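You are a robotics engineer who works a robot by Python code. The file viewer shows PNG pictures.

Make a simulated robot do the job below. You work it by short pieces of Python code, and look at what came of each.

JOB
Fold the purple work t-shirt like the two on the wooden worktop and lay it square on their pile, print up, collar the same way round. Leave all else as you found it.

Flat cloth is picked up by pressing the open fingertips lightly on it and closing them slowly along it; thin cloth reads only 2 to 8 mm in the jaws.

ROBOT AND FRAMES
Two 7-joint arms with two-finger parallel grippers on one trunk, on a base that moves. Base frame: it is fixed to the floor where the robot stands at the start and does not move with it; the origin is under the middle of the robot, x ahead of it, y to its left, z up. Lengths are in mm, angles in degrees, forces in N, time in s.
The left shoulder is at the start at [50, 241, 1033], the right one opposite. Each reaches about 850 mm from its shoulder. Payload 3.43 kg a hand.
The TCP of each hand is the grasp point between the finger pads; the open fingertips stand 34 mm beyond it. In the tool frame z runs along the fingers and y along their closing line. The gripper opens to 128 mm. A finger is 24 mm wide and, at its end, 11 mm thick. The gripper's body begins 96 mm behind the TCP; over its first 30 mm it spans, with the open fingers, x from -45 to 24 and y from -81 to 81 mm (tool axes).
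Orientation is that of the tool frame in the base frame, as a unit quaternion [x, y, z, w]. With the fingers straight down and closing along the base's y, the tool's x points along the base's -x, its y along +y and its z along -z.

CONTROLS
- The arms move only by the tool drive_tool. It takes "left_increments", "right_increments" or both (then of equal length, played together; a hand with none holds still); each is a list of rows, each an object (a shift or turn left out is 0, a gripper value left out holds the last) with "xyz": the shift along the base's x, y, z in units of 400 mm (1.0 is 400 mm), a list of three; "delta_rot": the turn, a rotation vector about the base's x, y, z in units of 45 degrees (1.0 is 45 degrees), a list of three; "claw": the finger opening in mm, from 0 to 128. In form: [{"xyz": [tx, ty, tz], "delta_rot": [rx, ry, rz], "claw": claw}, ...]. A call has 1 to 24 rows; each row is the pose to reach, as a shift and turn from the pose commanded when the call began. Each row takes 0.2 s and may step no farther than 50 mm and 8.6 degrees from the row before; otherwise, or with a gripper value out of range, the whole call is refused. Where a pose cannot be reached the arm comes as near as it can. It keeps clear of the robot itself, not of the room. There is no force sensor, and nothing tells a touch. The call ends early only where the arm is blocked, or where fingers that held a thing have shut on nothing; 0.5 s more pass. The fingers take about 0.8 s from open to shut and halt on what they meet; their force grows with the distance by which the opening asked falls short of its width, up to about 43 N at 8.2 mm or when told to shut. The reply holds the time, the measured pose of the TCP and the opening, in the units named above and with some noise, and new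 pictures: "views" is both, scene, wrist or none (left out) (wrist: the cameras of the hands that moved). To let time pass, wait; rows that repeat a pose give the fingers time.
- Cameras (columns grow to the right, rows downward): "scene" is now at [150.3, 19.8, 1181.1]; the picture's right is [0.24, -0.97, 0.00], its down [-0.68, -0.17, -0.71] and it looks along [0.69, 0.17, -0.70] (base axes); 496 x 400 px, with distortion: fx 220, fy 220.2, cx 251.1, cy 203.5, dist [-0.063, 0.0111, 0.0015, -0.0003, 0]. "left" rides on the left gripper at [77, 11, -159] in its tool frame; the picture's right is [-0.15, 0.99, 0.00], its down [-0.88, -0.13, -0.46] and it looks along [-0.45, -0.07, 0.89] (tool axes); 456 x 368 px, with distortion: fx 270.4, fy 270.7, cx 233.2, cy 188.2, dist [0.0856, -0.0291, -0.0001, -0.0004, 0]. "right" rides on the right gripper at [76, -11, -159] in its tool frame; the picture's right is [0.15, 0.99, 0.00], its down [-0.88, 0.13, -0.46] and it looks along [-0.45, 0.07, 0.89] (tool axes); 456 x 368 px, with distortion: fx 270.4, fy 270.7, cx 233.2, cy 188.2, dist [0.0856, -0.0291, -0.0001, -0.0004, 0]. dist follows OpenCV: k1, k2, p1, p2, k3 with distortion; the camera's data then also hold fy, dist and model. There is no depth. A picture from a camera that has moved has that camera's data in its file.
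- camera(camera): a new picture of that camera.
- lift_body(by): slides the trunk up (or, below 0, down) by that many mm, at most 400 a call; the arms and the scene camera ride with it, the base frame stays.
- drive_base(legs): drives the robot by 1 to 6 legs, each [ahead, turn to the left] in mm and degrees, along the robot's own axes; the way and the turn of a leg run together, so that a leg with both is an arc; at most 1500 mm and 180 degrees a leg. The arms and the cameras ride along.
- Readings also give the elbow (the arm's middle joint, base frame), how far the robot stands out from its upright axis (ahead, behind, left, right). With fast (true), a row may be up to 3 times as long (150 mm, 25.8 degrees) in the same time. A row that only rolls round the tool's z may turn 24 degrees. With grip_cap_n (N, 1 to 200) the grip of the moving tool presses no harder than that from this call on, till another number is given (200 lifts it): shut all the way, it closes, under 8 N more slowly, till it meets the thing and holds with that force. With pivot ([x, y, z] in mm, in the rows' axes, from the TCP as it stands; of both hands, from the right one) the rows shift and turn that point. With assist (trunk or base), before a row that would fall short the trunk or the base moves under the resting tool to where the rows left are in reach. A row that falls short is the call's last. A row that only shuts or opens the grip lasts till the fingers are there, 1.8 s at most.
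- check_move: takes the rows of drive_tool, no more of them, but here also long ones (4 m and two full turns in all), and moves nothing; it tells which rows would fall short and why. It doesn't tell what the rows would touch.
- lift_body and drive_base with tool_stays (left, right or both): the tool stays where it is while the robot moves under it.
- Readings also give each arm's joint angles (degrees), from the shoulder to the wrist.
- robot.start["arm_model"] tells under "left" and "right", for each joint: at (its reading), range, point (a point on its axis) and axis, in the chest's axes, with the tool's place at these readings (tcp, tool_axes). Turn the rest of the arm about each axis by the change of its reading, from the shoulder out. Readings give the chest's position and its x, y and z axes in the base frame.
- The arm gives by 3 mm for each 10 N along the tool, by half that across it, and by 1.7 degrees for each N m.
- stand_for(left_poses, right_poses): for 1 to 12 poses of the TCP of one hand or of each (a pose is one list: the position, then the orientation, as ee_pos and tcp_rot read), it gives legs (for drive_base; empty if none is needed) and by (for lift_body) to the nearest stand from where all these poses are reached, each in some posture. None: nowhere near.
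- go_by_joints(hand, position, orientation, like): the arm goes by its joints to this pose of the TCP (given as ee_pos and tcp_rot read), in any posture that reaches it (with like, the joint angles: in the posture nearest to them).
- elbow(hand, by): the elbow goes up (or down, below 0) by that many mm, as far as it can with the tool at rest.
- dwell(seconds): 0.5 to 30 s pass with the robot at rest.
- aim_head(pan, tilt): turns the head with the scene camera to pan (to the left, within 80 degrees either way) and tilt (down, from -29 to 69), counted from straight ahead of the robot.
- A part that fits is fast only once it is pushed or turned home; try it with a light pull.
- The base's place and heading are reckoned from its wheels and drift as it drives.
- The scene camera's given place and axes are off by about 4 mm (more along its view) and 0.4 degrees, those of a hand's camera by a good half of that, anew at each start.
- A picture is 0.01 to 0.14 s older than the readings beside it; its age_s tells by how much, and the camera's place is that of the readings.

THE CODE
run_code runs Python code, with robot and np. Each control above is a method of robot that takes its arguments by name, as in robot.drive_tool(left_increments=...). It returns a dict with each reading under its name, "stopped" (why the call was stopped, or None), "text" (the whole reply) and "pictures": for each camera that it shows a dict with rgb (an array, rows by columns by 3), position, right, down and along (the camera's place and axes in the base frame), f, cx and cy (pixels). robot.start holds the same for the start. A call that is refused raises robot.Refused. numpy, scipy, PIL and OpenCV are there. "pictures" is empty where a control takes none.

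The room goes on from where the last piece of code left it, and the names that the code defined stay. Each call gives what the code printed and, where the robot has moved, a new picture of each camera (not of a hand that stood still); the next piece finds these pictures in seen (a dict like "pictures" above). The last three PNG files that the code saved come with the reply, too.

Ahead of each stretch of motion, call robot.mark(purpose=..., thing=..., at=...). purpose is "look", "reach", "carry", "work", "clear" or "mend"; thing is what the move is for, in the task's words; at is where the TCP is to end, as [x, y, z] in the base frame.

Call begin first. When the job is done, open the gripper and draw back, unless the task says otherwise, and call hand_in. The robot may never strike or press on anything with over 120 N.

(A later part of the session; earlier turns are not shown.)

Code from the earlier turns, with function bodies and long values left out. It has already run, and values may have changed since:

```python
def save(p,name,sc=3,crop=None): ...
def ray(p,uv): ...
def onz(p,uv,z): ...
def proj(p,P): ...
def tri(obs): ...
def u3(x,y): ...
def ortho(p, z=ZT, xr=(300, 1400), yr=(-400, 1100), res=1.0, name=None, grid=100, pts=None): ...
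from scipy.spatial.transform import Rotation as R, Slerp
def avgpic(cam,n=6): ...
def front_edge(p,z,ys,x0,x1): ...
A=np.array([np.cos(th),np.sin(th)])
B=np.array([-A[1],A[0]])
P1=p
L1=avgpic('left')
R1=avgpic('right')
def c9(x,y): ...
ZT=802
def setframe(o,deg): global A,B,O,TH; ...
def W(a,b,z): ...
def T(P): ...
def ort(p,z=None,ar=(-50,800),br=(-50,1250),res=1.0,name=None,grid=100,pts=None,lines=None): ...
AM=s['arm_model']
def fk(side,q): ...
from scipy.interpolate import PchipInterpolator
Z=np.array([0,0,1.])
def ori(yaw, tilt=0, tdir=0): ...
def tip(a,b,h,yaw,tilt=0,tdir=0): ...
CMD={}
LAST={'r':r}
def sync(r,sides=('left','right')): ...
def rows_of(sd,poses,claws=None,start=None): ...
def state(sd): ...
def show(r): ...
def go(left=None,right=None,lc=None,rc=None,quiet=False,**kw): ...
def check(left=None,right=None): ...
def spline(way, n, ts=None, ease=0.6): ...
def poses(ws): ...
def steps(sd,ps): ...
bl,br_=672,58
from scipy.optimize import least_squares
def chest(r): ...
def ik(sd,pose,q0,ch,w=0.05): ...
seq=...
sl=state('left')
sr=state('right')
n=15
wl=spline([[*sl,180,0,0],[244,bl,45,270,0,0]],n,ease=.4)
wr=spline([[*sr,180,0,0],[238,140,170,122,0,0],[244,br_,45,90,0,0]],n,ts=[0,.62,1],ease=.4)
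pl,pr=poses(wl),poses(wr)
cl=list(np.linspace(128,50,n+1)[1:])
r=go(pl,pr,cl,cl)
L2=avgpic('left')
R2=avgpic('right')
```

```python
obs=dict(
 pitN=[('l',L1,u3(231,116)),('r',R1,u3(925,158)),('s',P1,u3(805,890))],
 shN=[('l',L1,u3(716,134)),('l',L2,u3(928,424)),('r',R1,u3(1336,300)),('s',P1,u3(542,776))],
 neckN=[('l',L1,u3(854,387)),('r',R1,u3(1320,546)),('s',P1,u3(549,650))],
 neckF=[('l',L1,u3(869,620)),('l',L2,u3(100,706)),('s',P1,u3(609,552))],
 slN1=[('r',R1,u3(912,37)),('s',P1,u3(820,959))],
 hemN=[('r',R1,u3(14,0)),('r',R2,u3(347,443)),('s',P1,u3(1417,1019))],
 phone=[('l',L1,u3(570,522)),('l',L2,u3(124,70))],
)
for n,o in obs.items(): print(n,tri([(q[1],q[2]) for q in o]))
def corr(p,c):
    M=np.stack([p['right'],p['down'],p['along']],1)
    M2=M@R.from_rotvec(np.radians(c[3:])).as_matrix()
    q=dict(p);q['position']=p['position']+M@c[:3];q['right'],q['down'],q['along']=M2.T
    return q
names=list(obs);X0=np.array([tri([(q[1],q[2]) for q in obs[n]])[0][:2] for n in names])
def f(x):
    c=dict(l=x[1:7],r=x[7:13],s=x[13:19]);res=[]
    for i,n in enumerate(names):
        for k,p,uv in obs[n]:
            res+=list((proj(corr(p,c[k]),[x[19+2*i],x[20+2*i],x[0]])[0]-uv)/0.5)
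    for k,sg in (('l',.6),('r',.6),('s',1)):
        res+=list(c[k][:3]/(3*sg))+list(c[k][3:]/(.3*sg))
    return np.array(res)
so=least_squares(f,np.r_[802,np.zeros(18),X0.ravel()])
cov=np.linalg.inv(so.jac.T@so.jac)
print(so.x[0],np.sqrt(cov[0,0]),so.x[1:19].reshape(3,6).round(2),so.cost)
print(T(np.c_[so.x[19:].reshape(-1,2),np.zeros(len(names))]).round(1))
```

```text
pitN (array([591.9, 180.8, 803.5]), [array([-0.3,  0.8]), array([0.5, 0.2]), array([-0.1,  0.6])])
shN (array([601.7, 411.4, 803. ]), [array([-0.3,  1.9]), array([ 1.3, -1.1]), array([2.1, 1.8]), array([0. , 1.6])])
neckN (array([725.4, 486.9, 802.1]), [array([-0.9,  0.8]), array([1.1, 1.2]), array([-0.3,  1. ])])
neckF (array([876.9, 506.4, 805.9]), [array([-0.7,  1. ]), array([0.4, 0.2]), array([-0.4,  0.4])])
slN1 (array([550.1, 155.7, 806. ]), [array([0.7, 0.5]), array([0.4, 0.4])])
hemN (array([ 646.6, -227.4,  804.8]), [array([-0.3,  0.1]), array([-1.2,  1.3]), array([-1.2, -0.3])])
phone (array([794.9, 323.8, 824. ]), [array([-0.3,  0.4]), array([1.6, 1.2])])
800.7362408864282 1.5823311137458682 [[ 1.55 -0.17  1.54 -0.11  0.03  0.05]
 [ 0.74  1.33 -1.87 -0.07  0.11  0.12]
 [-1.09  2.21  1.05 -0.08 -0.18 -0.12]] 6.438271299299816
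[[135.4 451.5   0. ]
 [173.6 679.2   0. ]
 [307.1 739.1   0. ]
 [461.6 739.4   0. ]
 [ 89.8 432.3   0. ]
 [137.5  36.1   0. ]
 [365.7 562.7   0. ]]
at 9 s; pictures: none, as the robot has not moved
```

```python
bl,br_=673,59
hs=[36,23,12,5,1,-1,-2]
r=go([tip(244,bl,h,270) for h in hs],[tip(244,br_,h,90) for h in hs])
for i in range(3):
    rr=robot.camera(camera='left');print(rr['left_ee_pos'],rr['right_ee_pos'])
save(avgpic('left'),'l1.png',5,(130,100,340,260));save(avgpic('right'),'r1.png',5,(130,100,340,260))
```

```text
t 11.0 stopped None chest z 1134.0
left tip [2.437e+02 6.726e+02 3.000e-01] cmd [244. 673.  -2.] rot err 0.2 grip 50.0 q [105.8, 47.5, -122.5, 102.4, -83.4, 67.7, -39.3] elbow [  54.  876. 1184.]
right tip [243.7  58.2   0.6] cmd [244.  59.  -2.] rot err 0.2 grip 50.0 q [104.0, 60.8, -119.8, 97.7, -85.4, 71.7, -55.8] elbow [  -4.  -85. 1164.]
Traceback (most recent call last):
  File "code13", line 6, in <module>
    rr=robot.camera(camera='left');print(rr['left_ee_pos'],rr['right_ee_pos'])
                                         ~~^^^^^^^^^^^^^^^
KeyError: 'left_ee_pos'
at 11 s; pictures: scene, right, left
```

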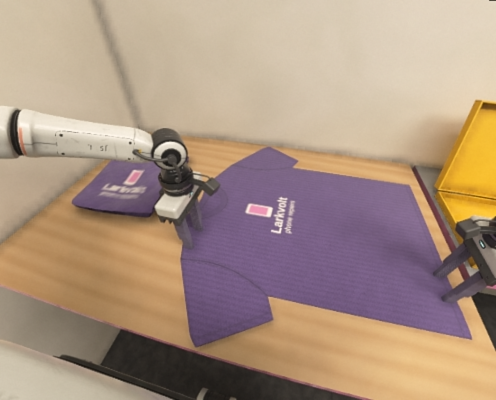

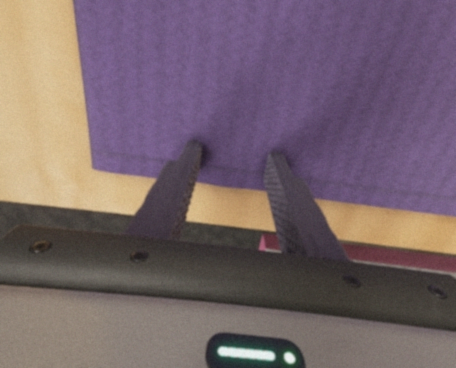

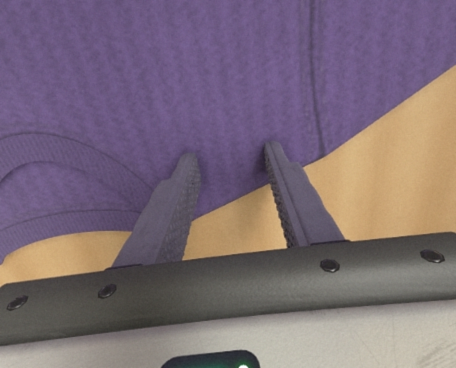

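```python
np.set_printoptions(suppress=True)
cl=[46,42,38,34,30,26,22,18,14,9,4,0,0]
robot.mark(purpose="reach",thing="purple work t-shirt, pinch the near fold line",at=CMD['left'][0].round().tolist())
r=go([CMD['left']]*len(cl),[CMD['right']]*len(cl),cl,cl)
save(avgpic('left'),'l1.png',5,(130,80,340,260));save(avgpic('right'),'r1.png',5,(130,80,340,260))
```

```text
t 21.0 stopped None chest z 1133.8
left tip [244.2 671.9   0.4] cmd [244. 673.  -2.] rot err 0.4 grip 5.0 q [105.8, 47.7, -122.4, 102.9, -83.9, 67.5, -38.7] elbow [  53.  877. 1184.]
right tip [244.6  59.    0.8] cmd [244.  59.  -2.] rot err 0.6 grip 3.2 q [103.9, 61.0, -119.6, 98.1, -85.9, 71.5, -55.6] elbow [  -5.  -85. 1164.]
at 21 s; pictures: scene, right, left, l1.png, r1.png
```

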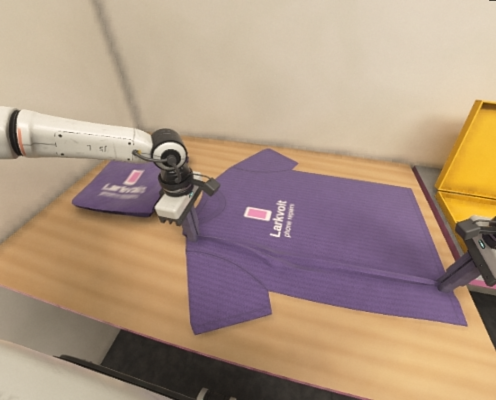

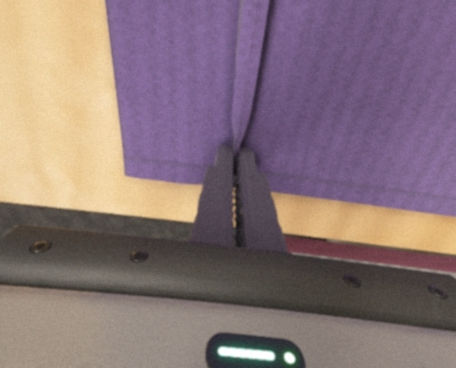

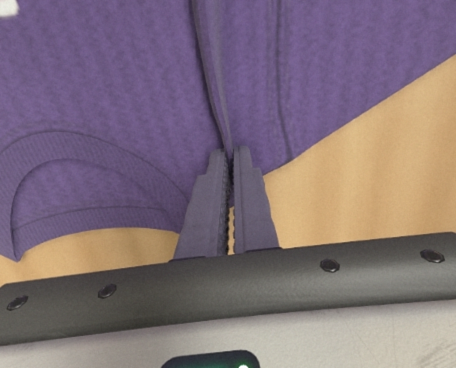

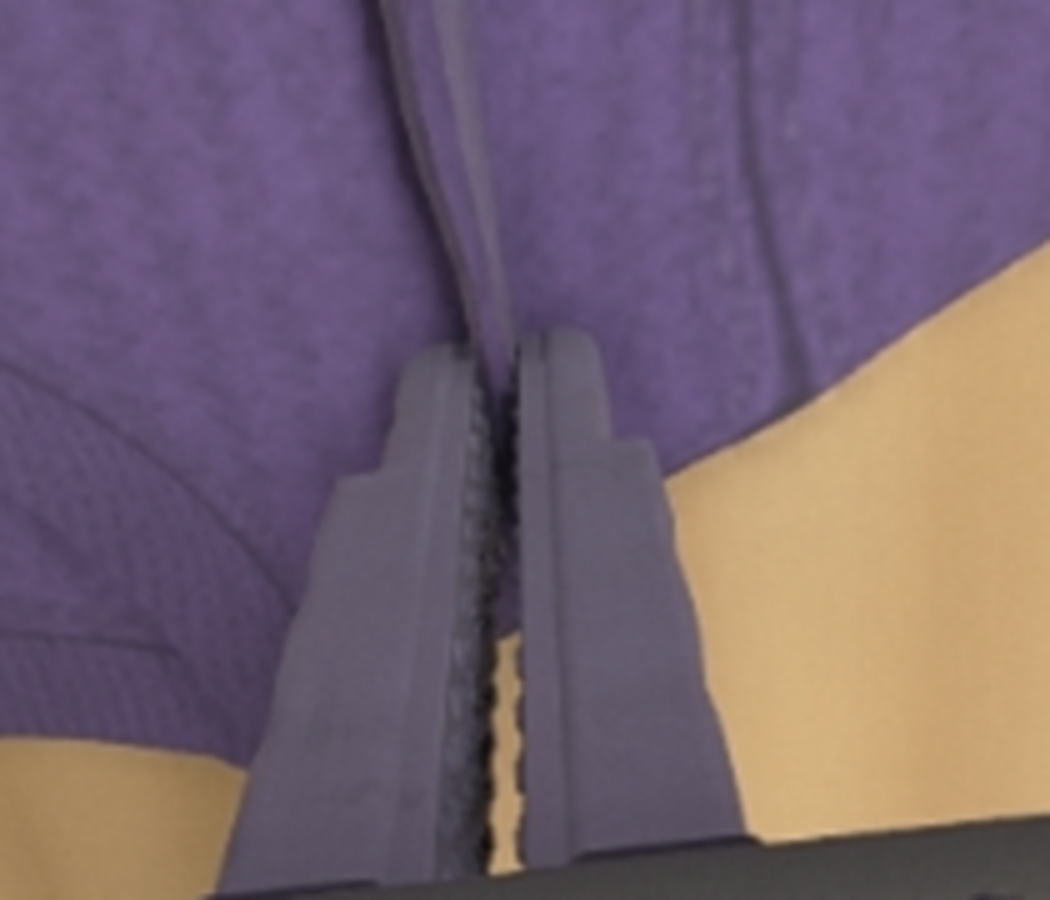

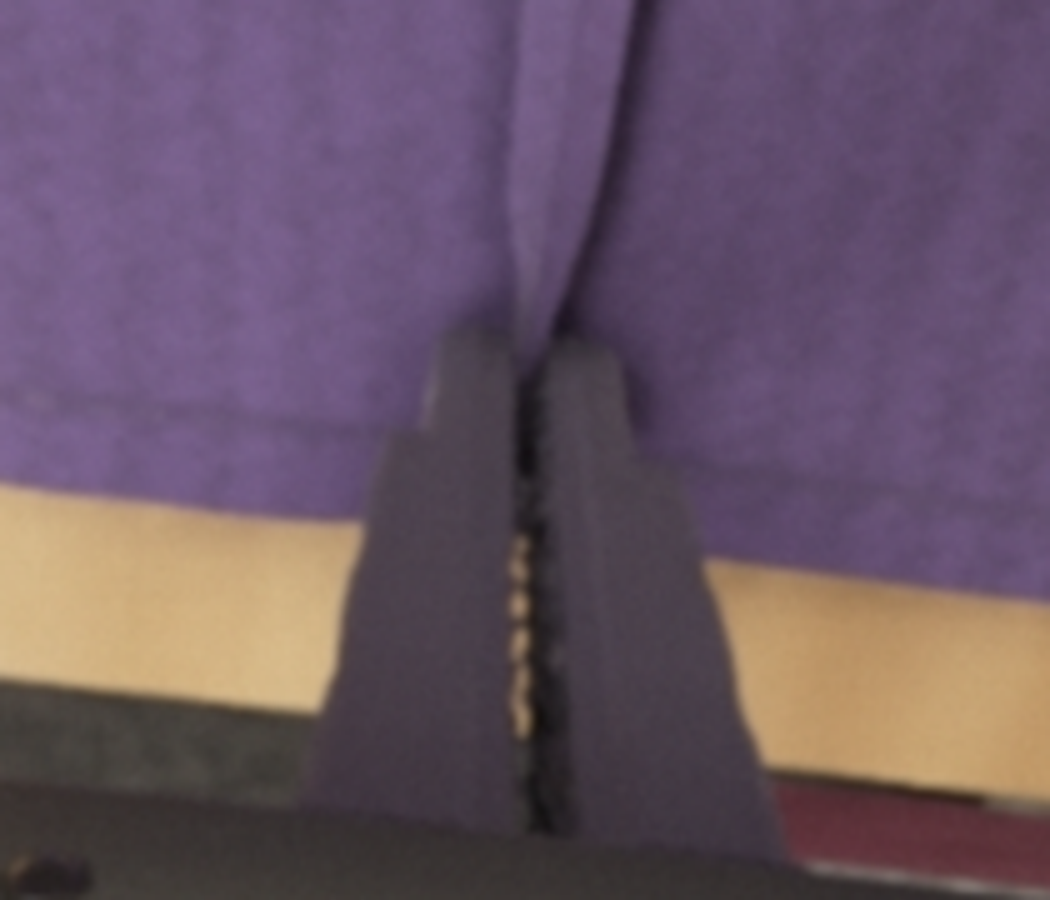

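```python
n=14
wl=spline([[244,673,-2,270,0,0],[262,675,45,270,0,0],[420,676,250,270,12,0]],n)
wr=spline([[244,59,-2,90,0,0],[262,58,45,90,0,0],[420,57,250,90,12,0]],n)
pl,pr=poses(wl),poses(wr);print(steps('left',pl),steps('right',pr))
robot.mark(purpose="work",thing="purple work t-shirt, fold the near side under",at=tip(140,676,8,270,15)[0].round().tolist())
r=go(pl,pr)
P2=avgpic('scene');save(P2,'s1.png',3)
```

```text
(np.float64(28.994071253251654), np.float64(1.6549500740614598)) (np.float64(28.993275040893998), np.float64(1.6548564806545696))
t 24.4 stopped None chest z 1134.4
left tip [420.1 675.5 249.8] cmd [420. 676. 250.] rot err 0.3 grip 4.6 q [117.7, 27.9, -109.2, 55.9, -72.2, 88.3, -64.5] elbow [  90.  788. 1260.]
right tip [419.8  56.6 250. ] cmd [420.  57. 250.] rot err 0.4 grip 3.2 q [116.6, 34.9, -108.8, 48.8, -74.4, 90.0, -78.1] elbow [  72.   15. 1247.]
at 25 s; pictures: scene, right, left, s1.png
```

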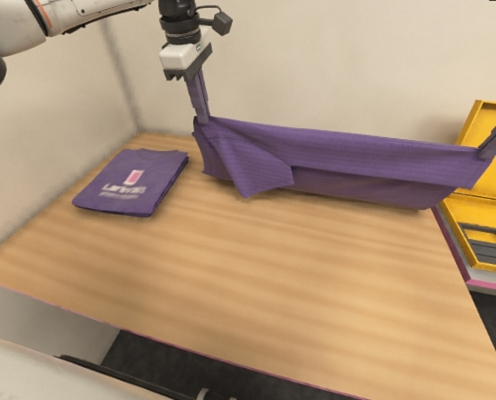

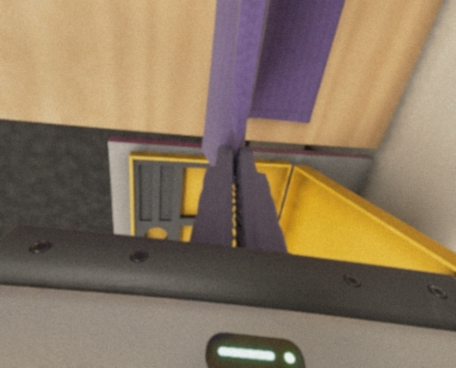

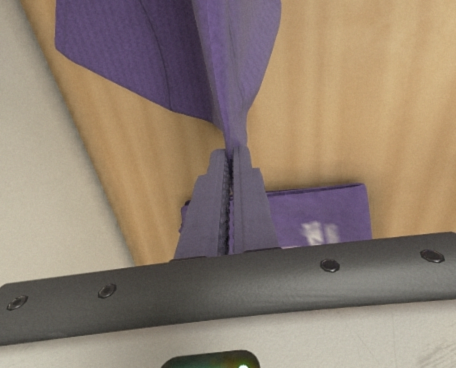

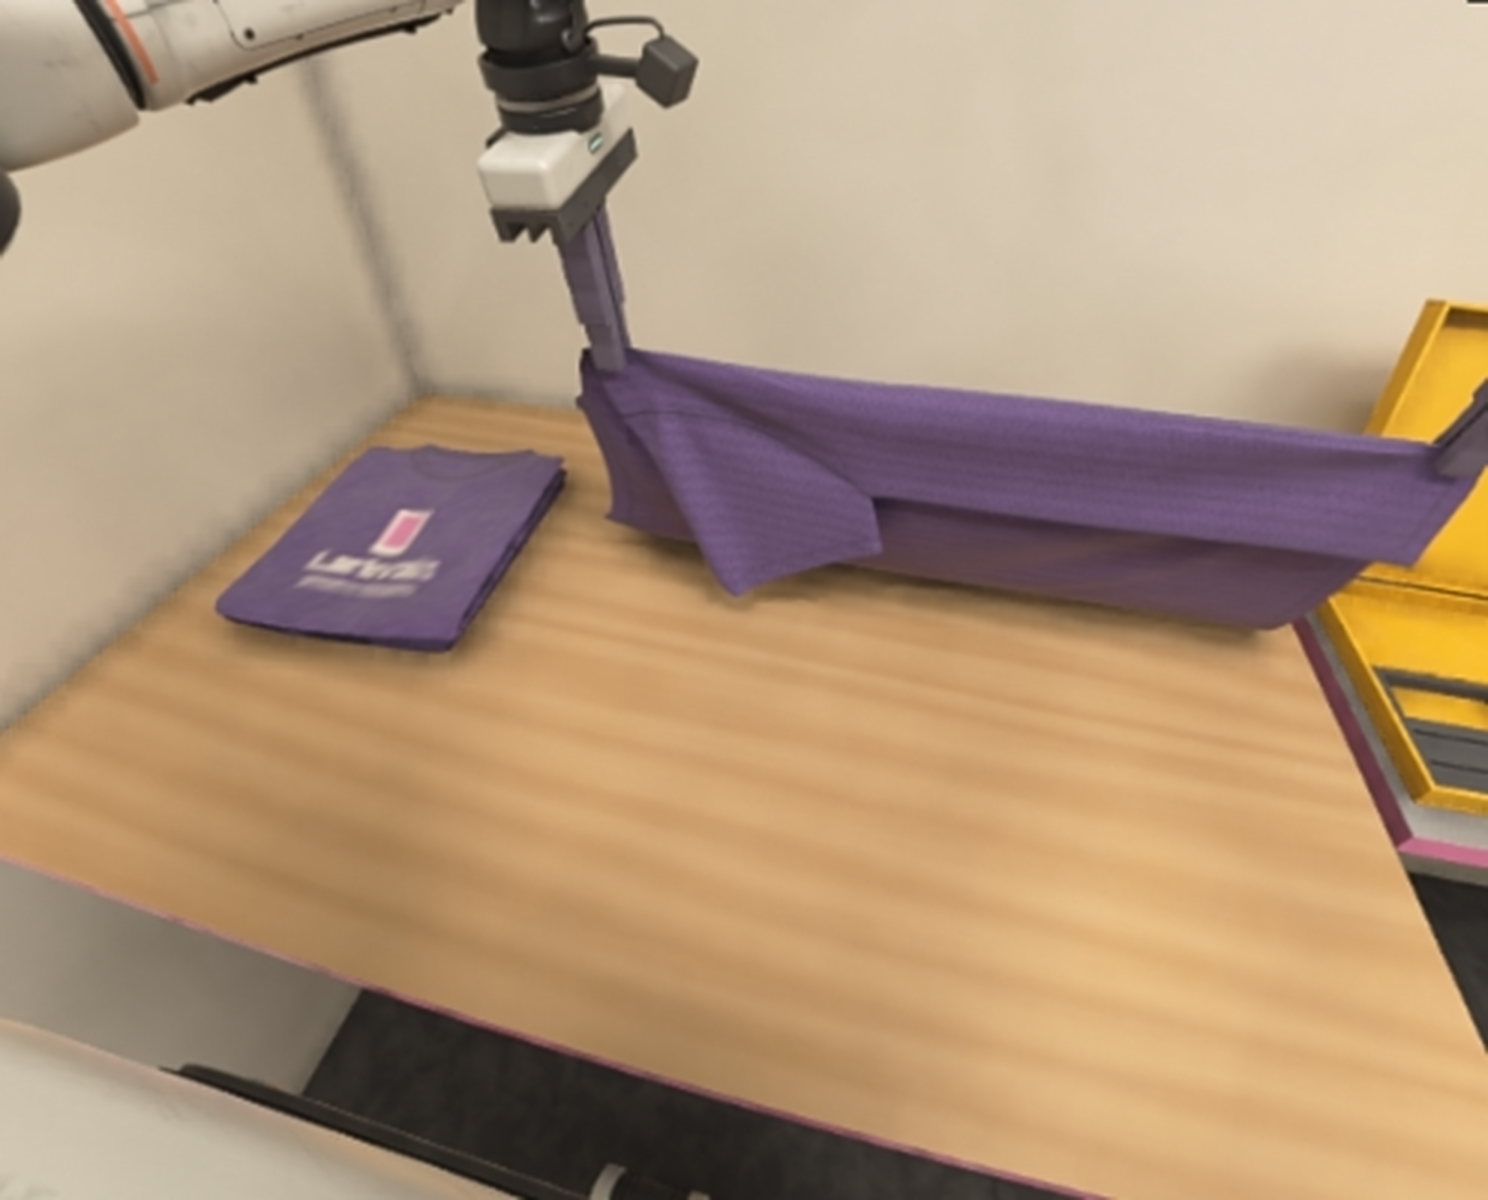

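```python
L3=avgpic('left');R3=avgpic('right')
save(L3,'l1.png',3);save(R3,'r1.png',3)
for h in (0,20,40,60,80,120,160):
    q=[onz(P2,u3(*uv),ZT+h) for uv in ((738,597),(881,552),(874,497),(1413,566))]
    print(h,[T(x).round()[0,:2] for x in q],proj(L3,q[0]).round())
```

```text
0 [array([428., 575.]), array([540., 434.]), array([648., 454.]), array([ 672., -193.])] [[254.  22.]]
20 [array([408., 569.]), array([515., 435.]), array([618., 453.]), array([ 641., -167.])] [[267.  13.]]
40 [array([387., 564.]), array([489., 435.]), array([589., 452.]), array([ 610., -140.])] [[282.   3.]]
60 [array([367., 558.]), array([464., 435.]), array([559., 452.]), array([ 580., -114.])] [[300. -10.]]
80 [array([346., 552.]), array([439., 435.]), array([529., 451.]), array([549., -88.])] [[322. -25.]]
120 [array([305., 541.]), array([389., 435.]), array([470., 450.]), array([488., -35.])] [[379. -65.]]
160 [array([264., 530.]), array([338., 436.]), array([410., 449.]), array([426.,  18.])] [[ 467. -123.]]
at 26 s; pictures: l1.png, r1.png
```

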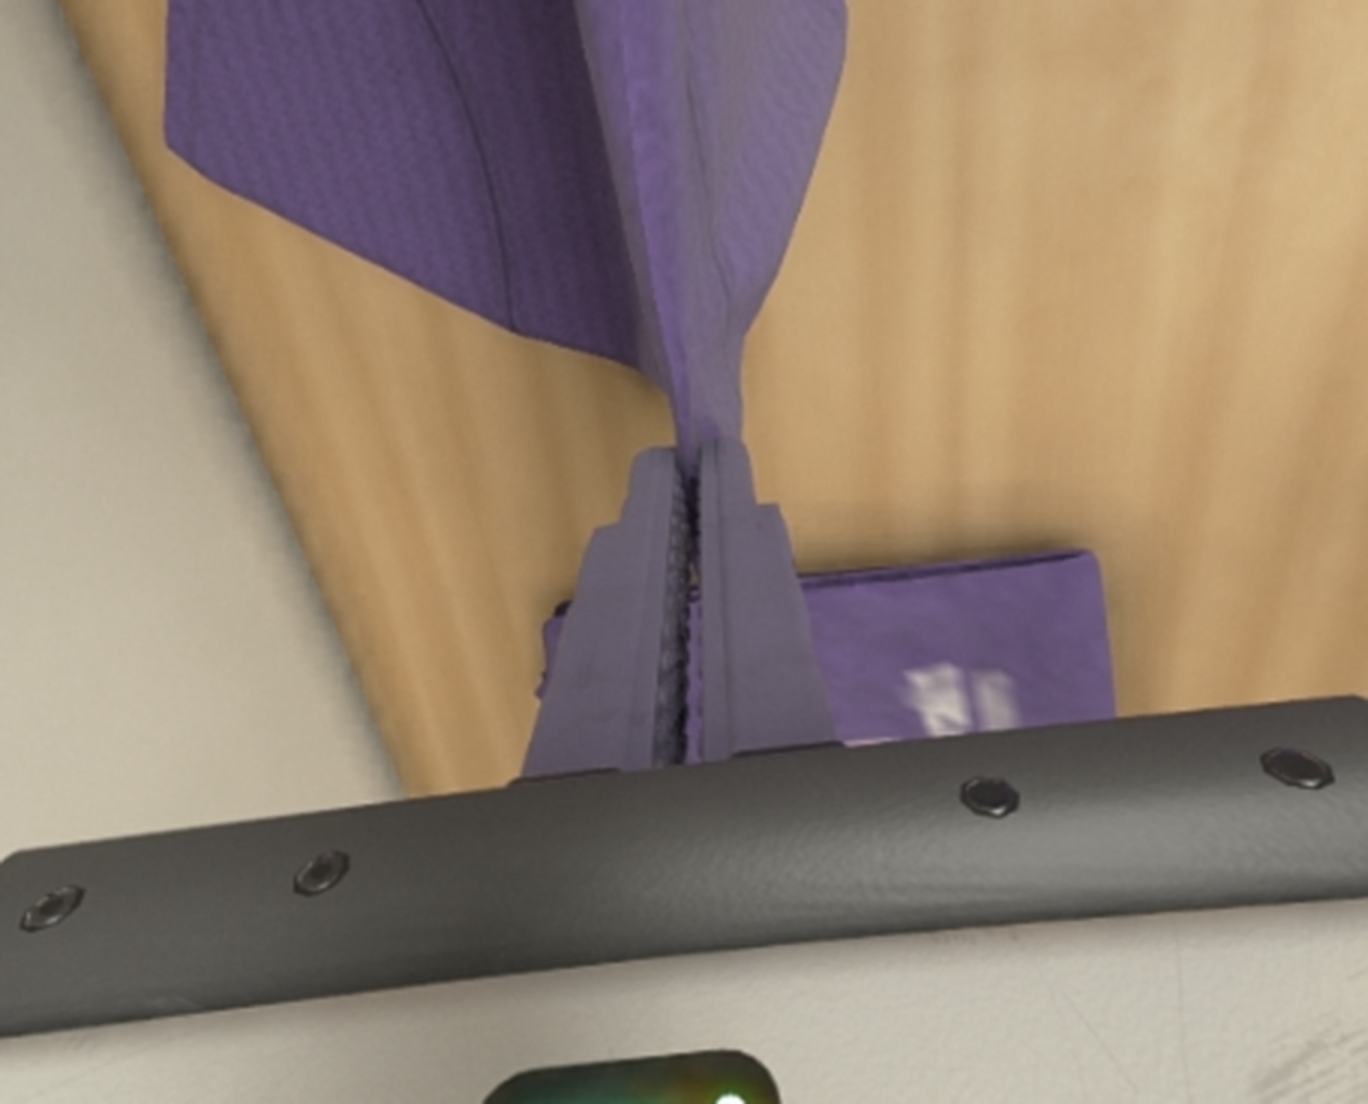

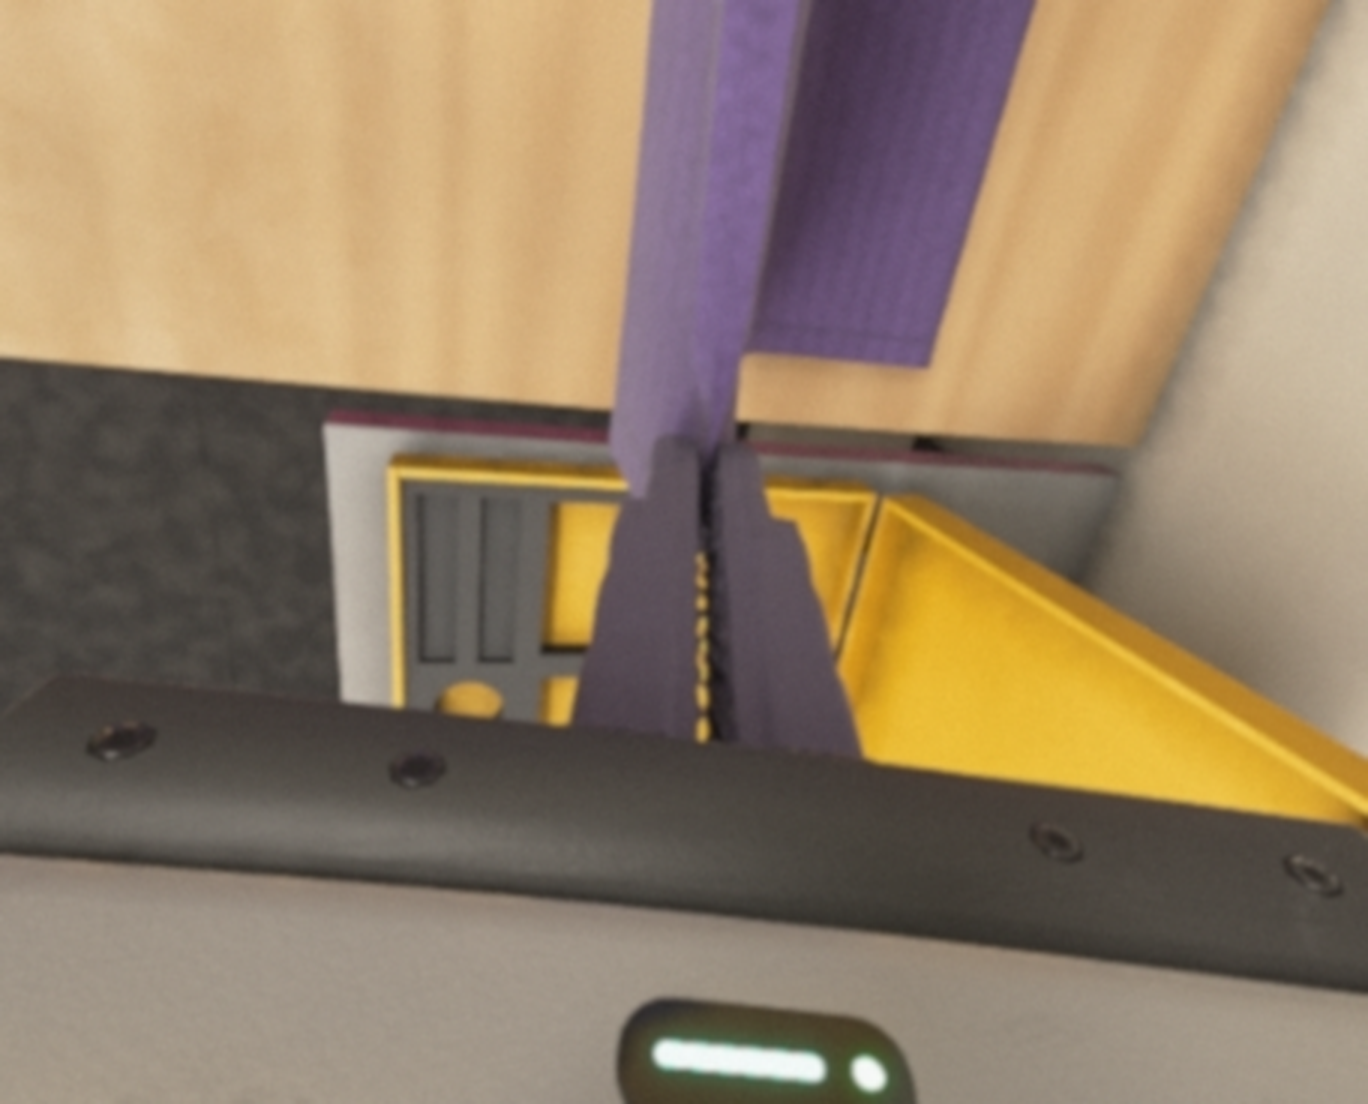

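```python
n=12
path=[(420,250,12),(409,216,13),(352,199,15),(305,165,15),(275,128,15)]
wl=spline([[a,676,h,270,t,0] for a,h,t in path],n,ease=.3)
wr=spline([[a,57,h,90,t,0] for a,h,t in path],n,ease=.3)
pl,pr=poses(wl),poses(wr);print(steps('left',pl),steps('right',pr))
r=go(pl,pr)
P2=avgpic('scene',3);save(P2,'s1.png',3)
```

```text
(np.float64(22.046788223405958), np.float64(0.7808847142952619)) (np.float64(22.046788223405947), np.float64(0.780884714295261))
t 28.5 stopped None chest z 1133.2
left tip [274.5 675.2 127.7] cmd [275. 676. 128.] rot err 0.1 grip 4.6 q [121.8, 54.2, -118.4, 112.5, -86.6, 72.8, -34.5] elbow [   9.  901. 1228.]
right tip [274.2  56.8 127.6] cmd [275.  57. 128.] rot err 0.3 grip 3.2 q [119.8, 68.3, -115.6, 107.4, -88.5, 77.2, -52.4] elbow [ -50. -104. 1191.]
at 29 s; pictures: scene, right, left, s1.png
```

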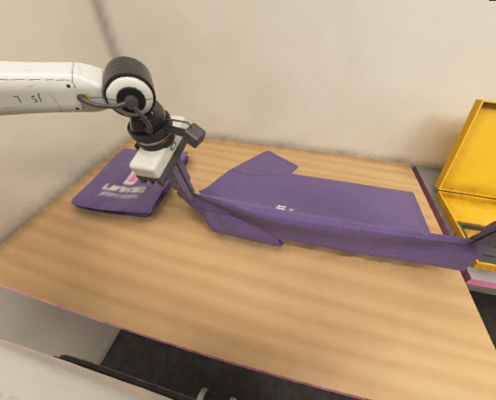

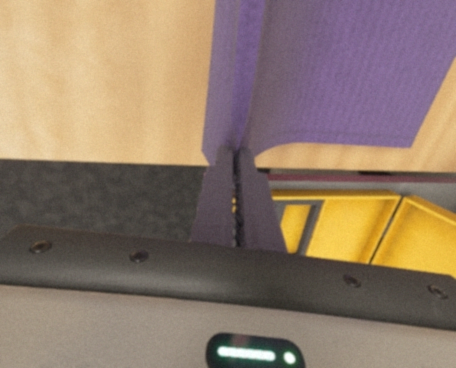

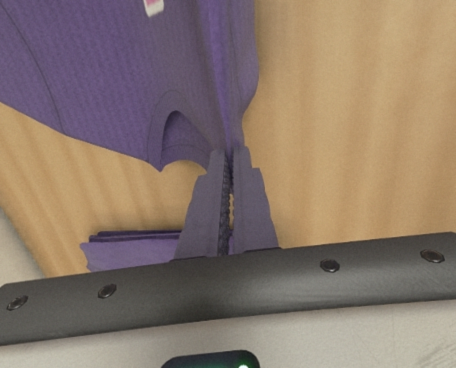

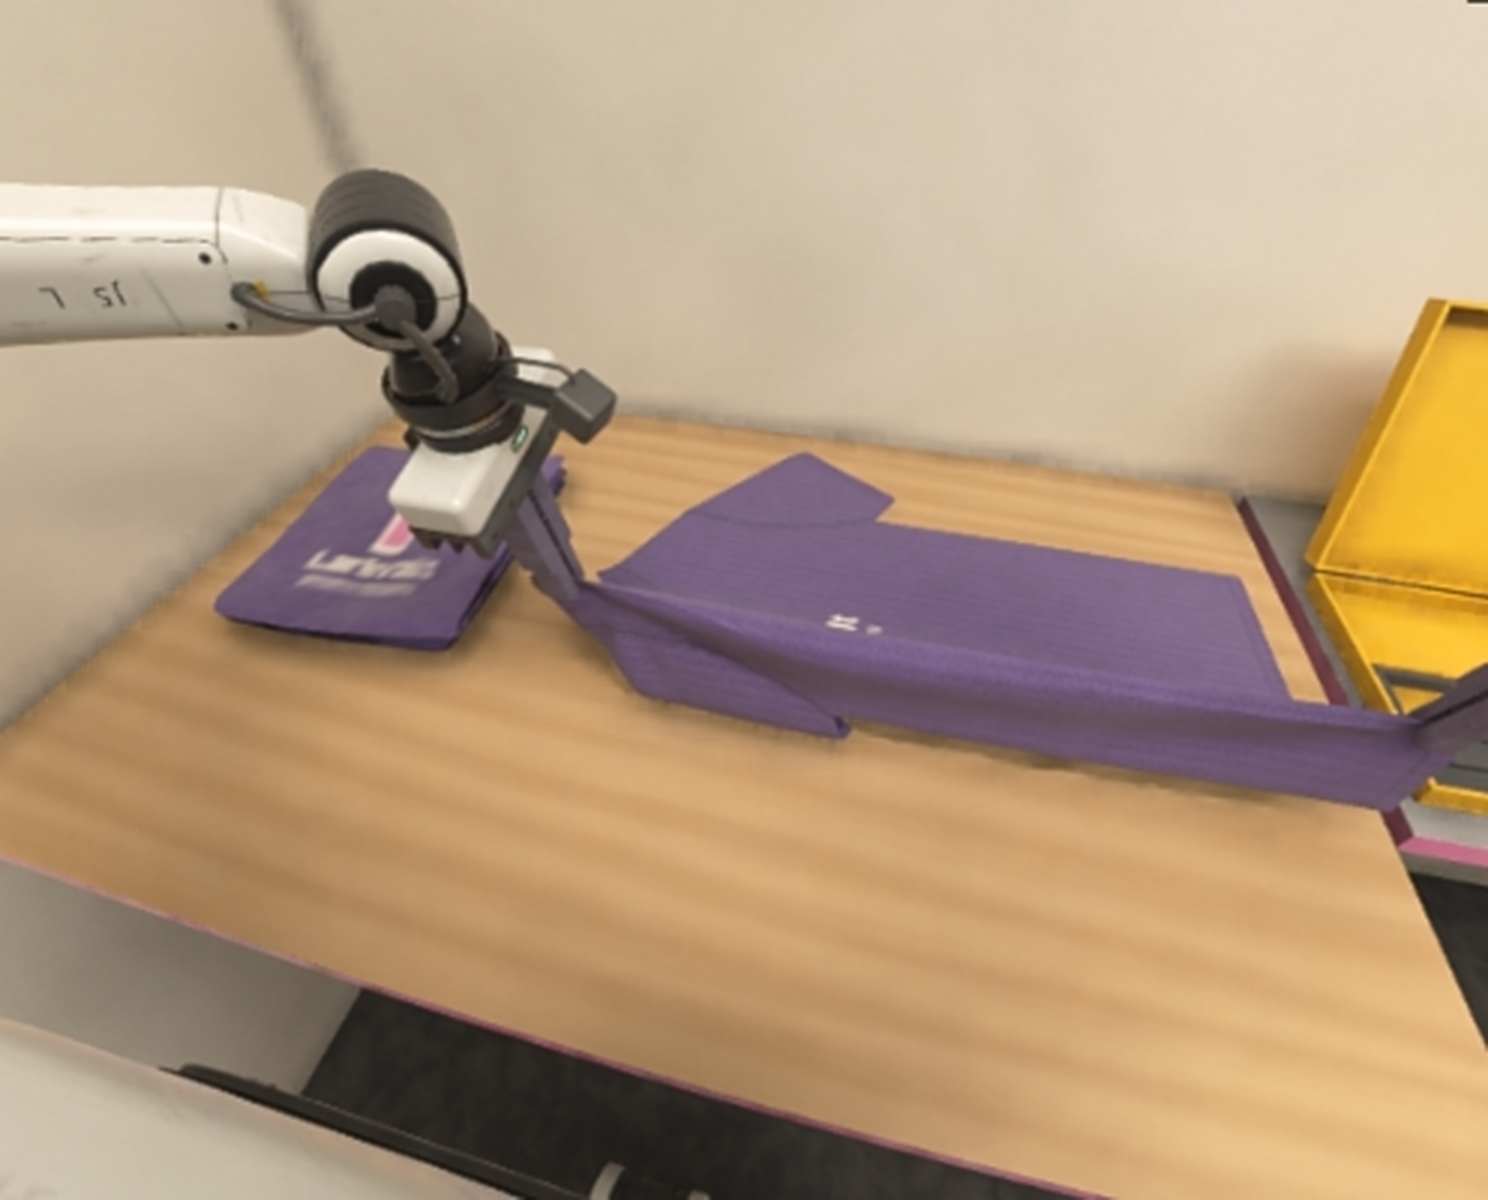

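```python
n=12
path=[(275,128,15),(260,88,15),(215,70,16),(172,36,16),(140,8,15)]
wl=spline([[a,676,h,270,t,0] for a,h,t in path],n,ease=.4)
wr=spline([[a,57,h,90,t,0] for a,h,t in path],n,ease=.4)
pl,pr=poses(wl),poses(wr);print(steps('left',pl),steps('right',pr))
r=go(pl,pr)
P2=avgpic('scene',3);save(P2,'s1.png',3)
save(avgpic('left',3),'l1.png',2.5);save(avgpic('right',3),'r1.png',2.5)
```

```text
(np.float64(20.22668692821031), np.float64(0.5440221412803458)) (np.float64(20.22668692821031), np.float64(0.5440221412803459))
t 32.3 stopped None chest z 1133.6
left tip [140.1 675.4   8.8] cmd [140. 676.   8.] rot err 0.3 grip 4.6 q [105.9, 69.0, -123.4, 141.0, -116.4, 69.9, -13.2] elbow [ -37.  943. 1158.]
right tip [140.1  56.6   9.1] cmd [140.  57.   8.] rot err 0.3 grip 3.2 q [108.8, 91.6, -123.0, 134.7, -111.7, 69.8, -43.1] elbow [-157. -132. 1126.]
at 33 s; pictures: scene, right, left, s1.png, l1.png, r1.png
```

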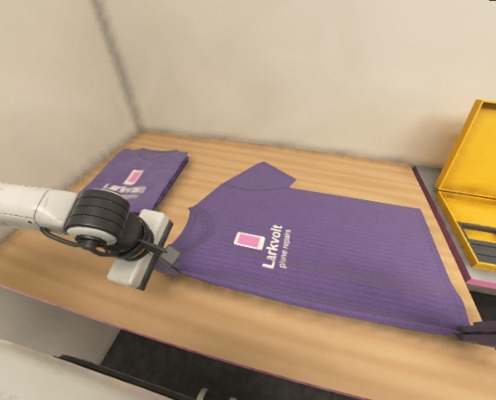

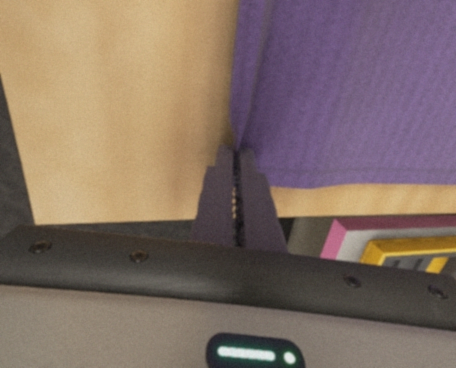

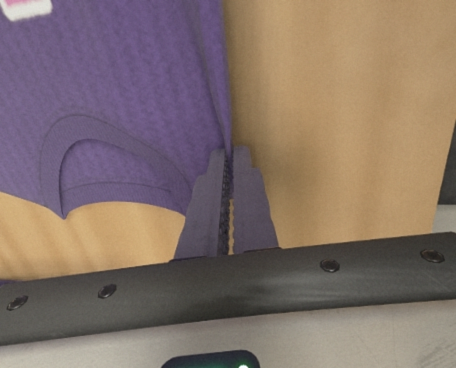

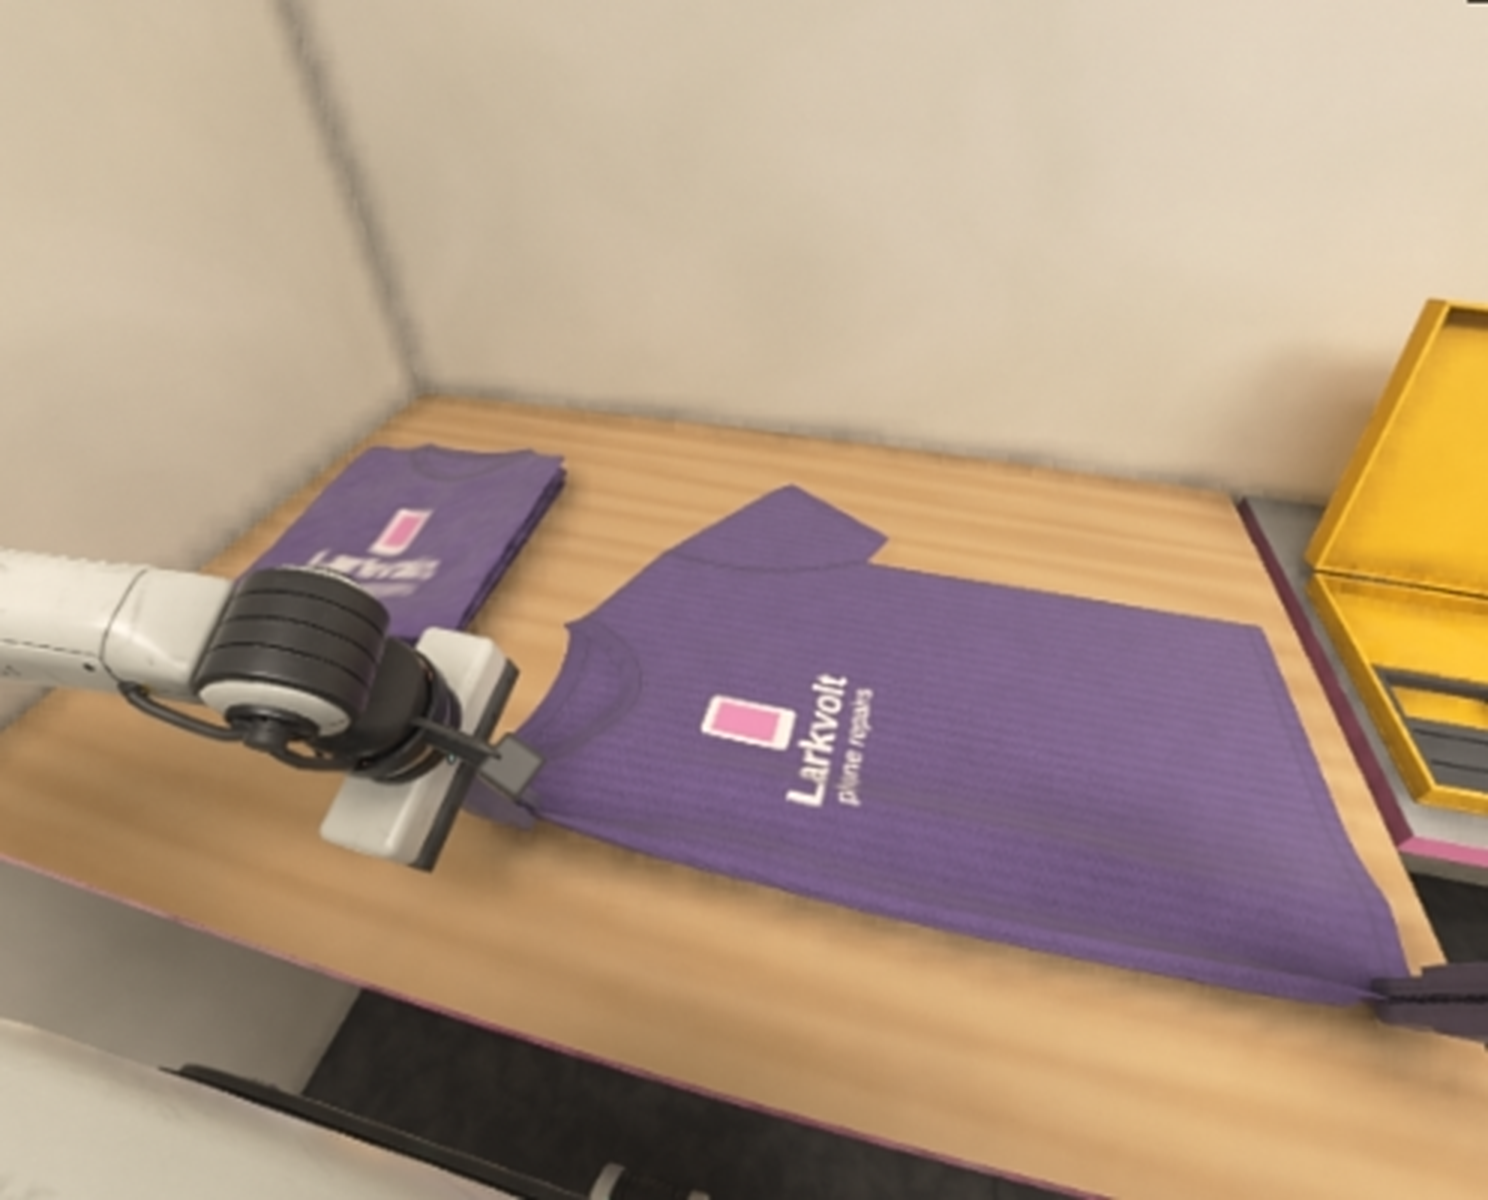

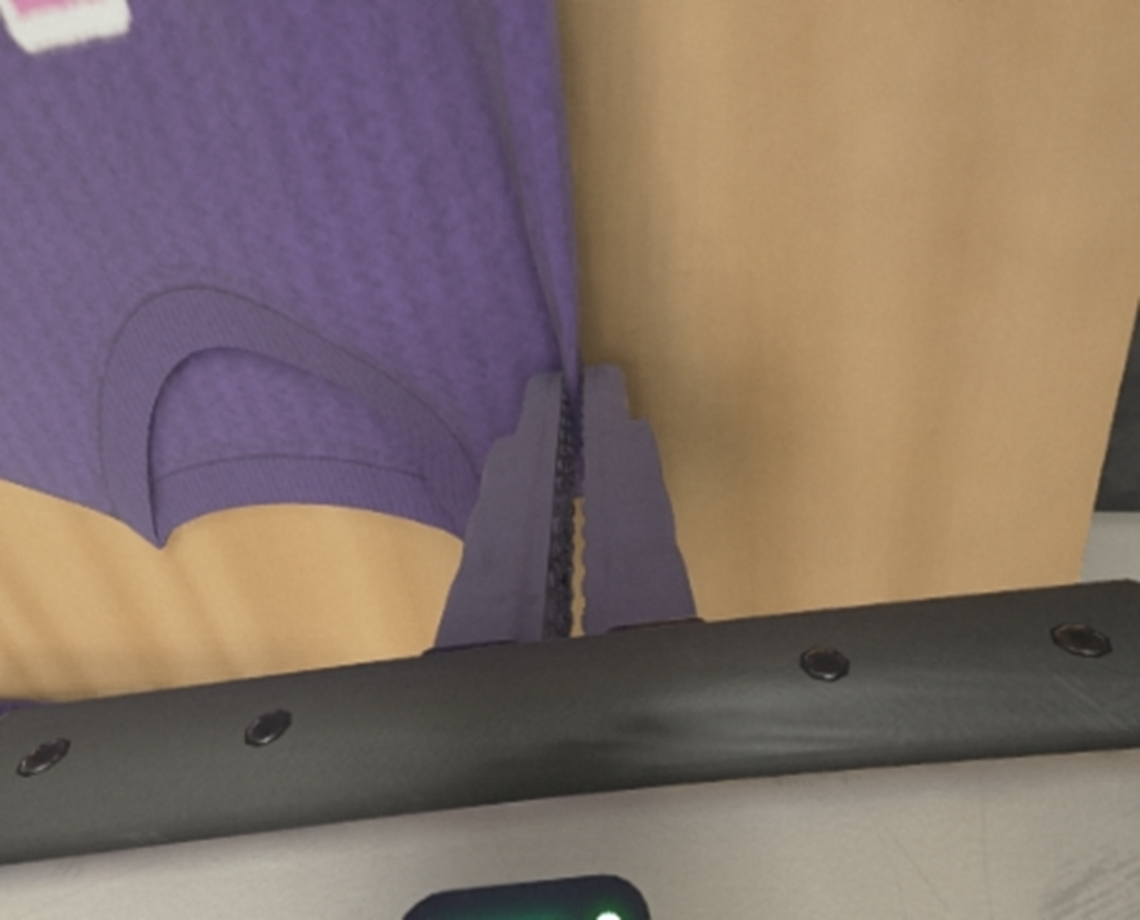

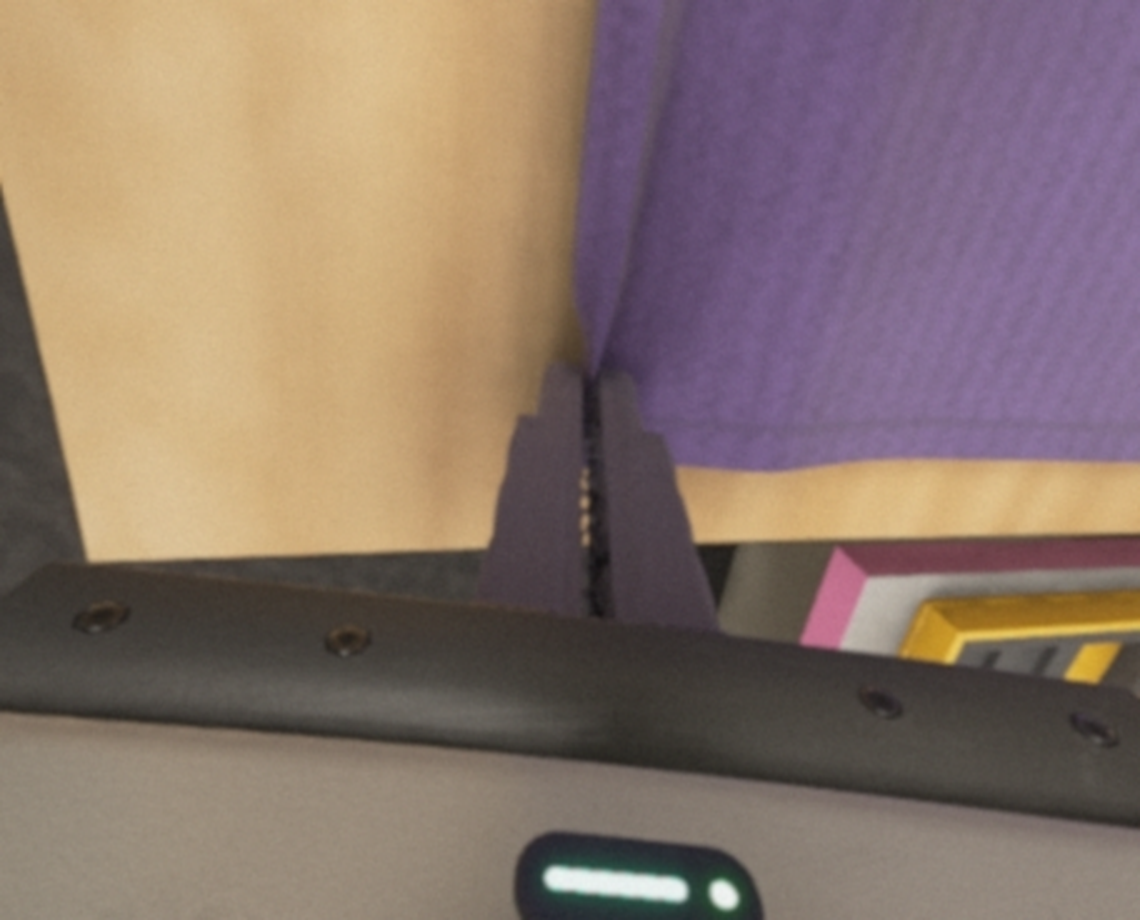

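```python
P2=avgpic('scene',8);R3=avgpic('right',8);L3=avgpic('left',8)
def enh(a,lo=45,hi=170):
    return np.clip((a.astype(float)-lo)/(hi-lo)*255,0,255).astype(np.uint8)
im=ort(P2,z=804,ar=(50,700),br=(-30,800),res=.7,name='o1.png',grid=50)
save(enh(P2['rgb']),'s1.png',6,(260,230,496,360))
save(enh(R3['rgb']),'r1.png',5,(200,0,456,230))
```

```text
at 33 s; pictures: o1.png, s1.png, r1.png
```

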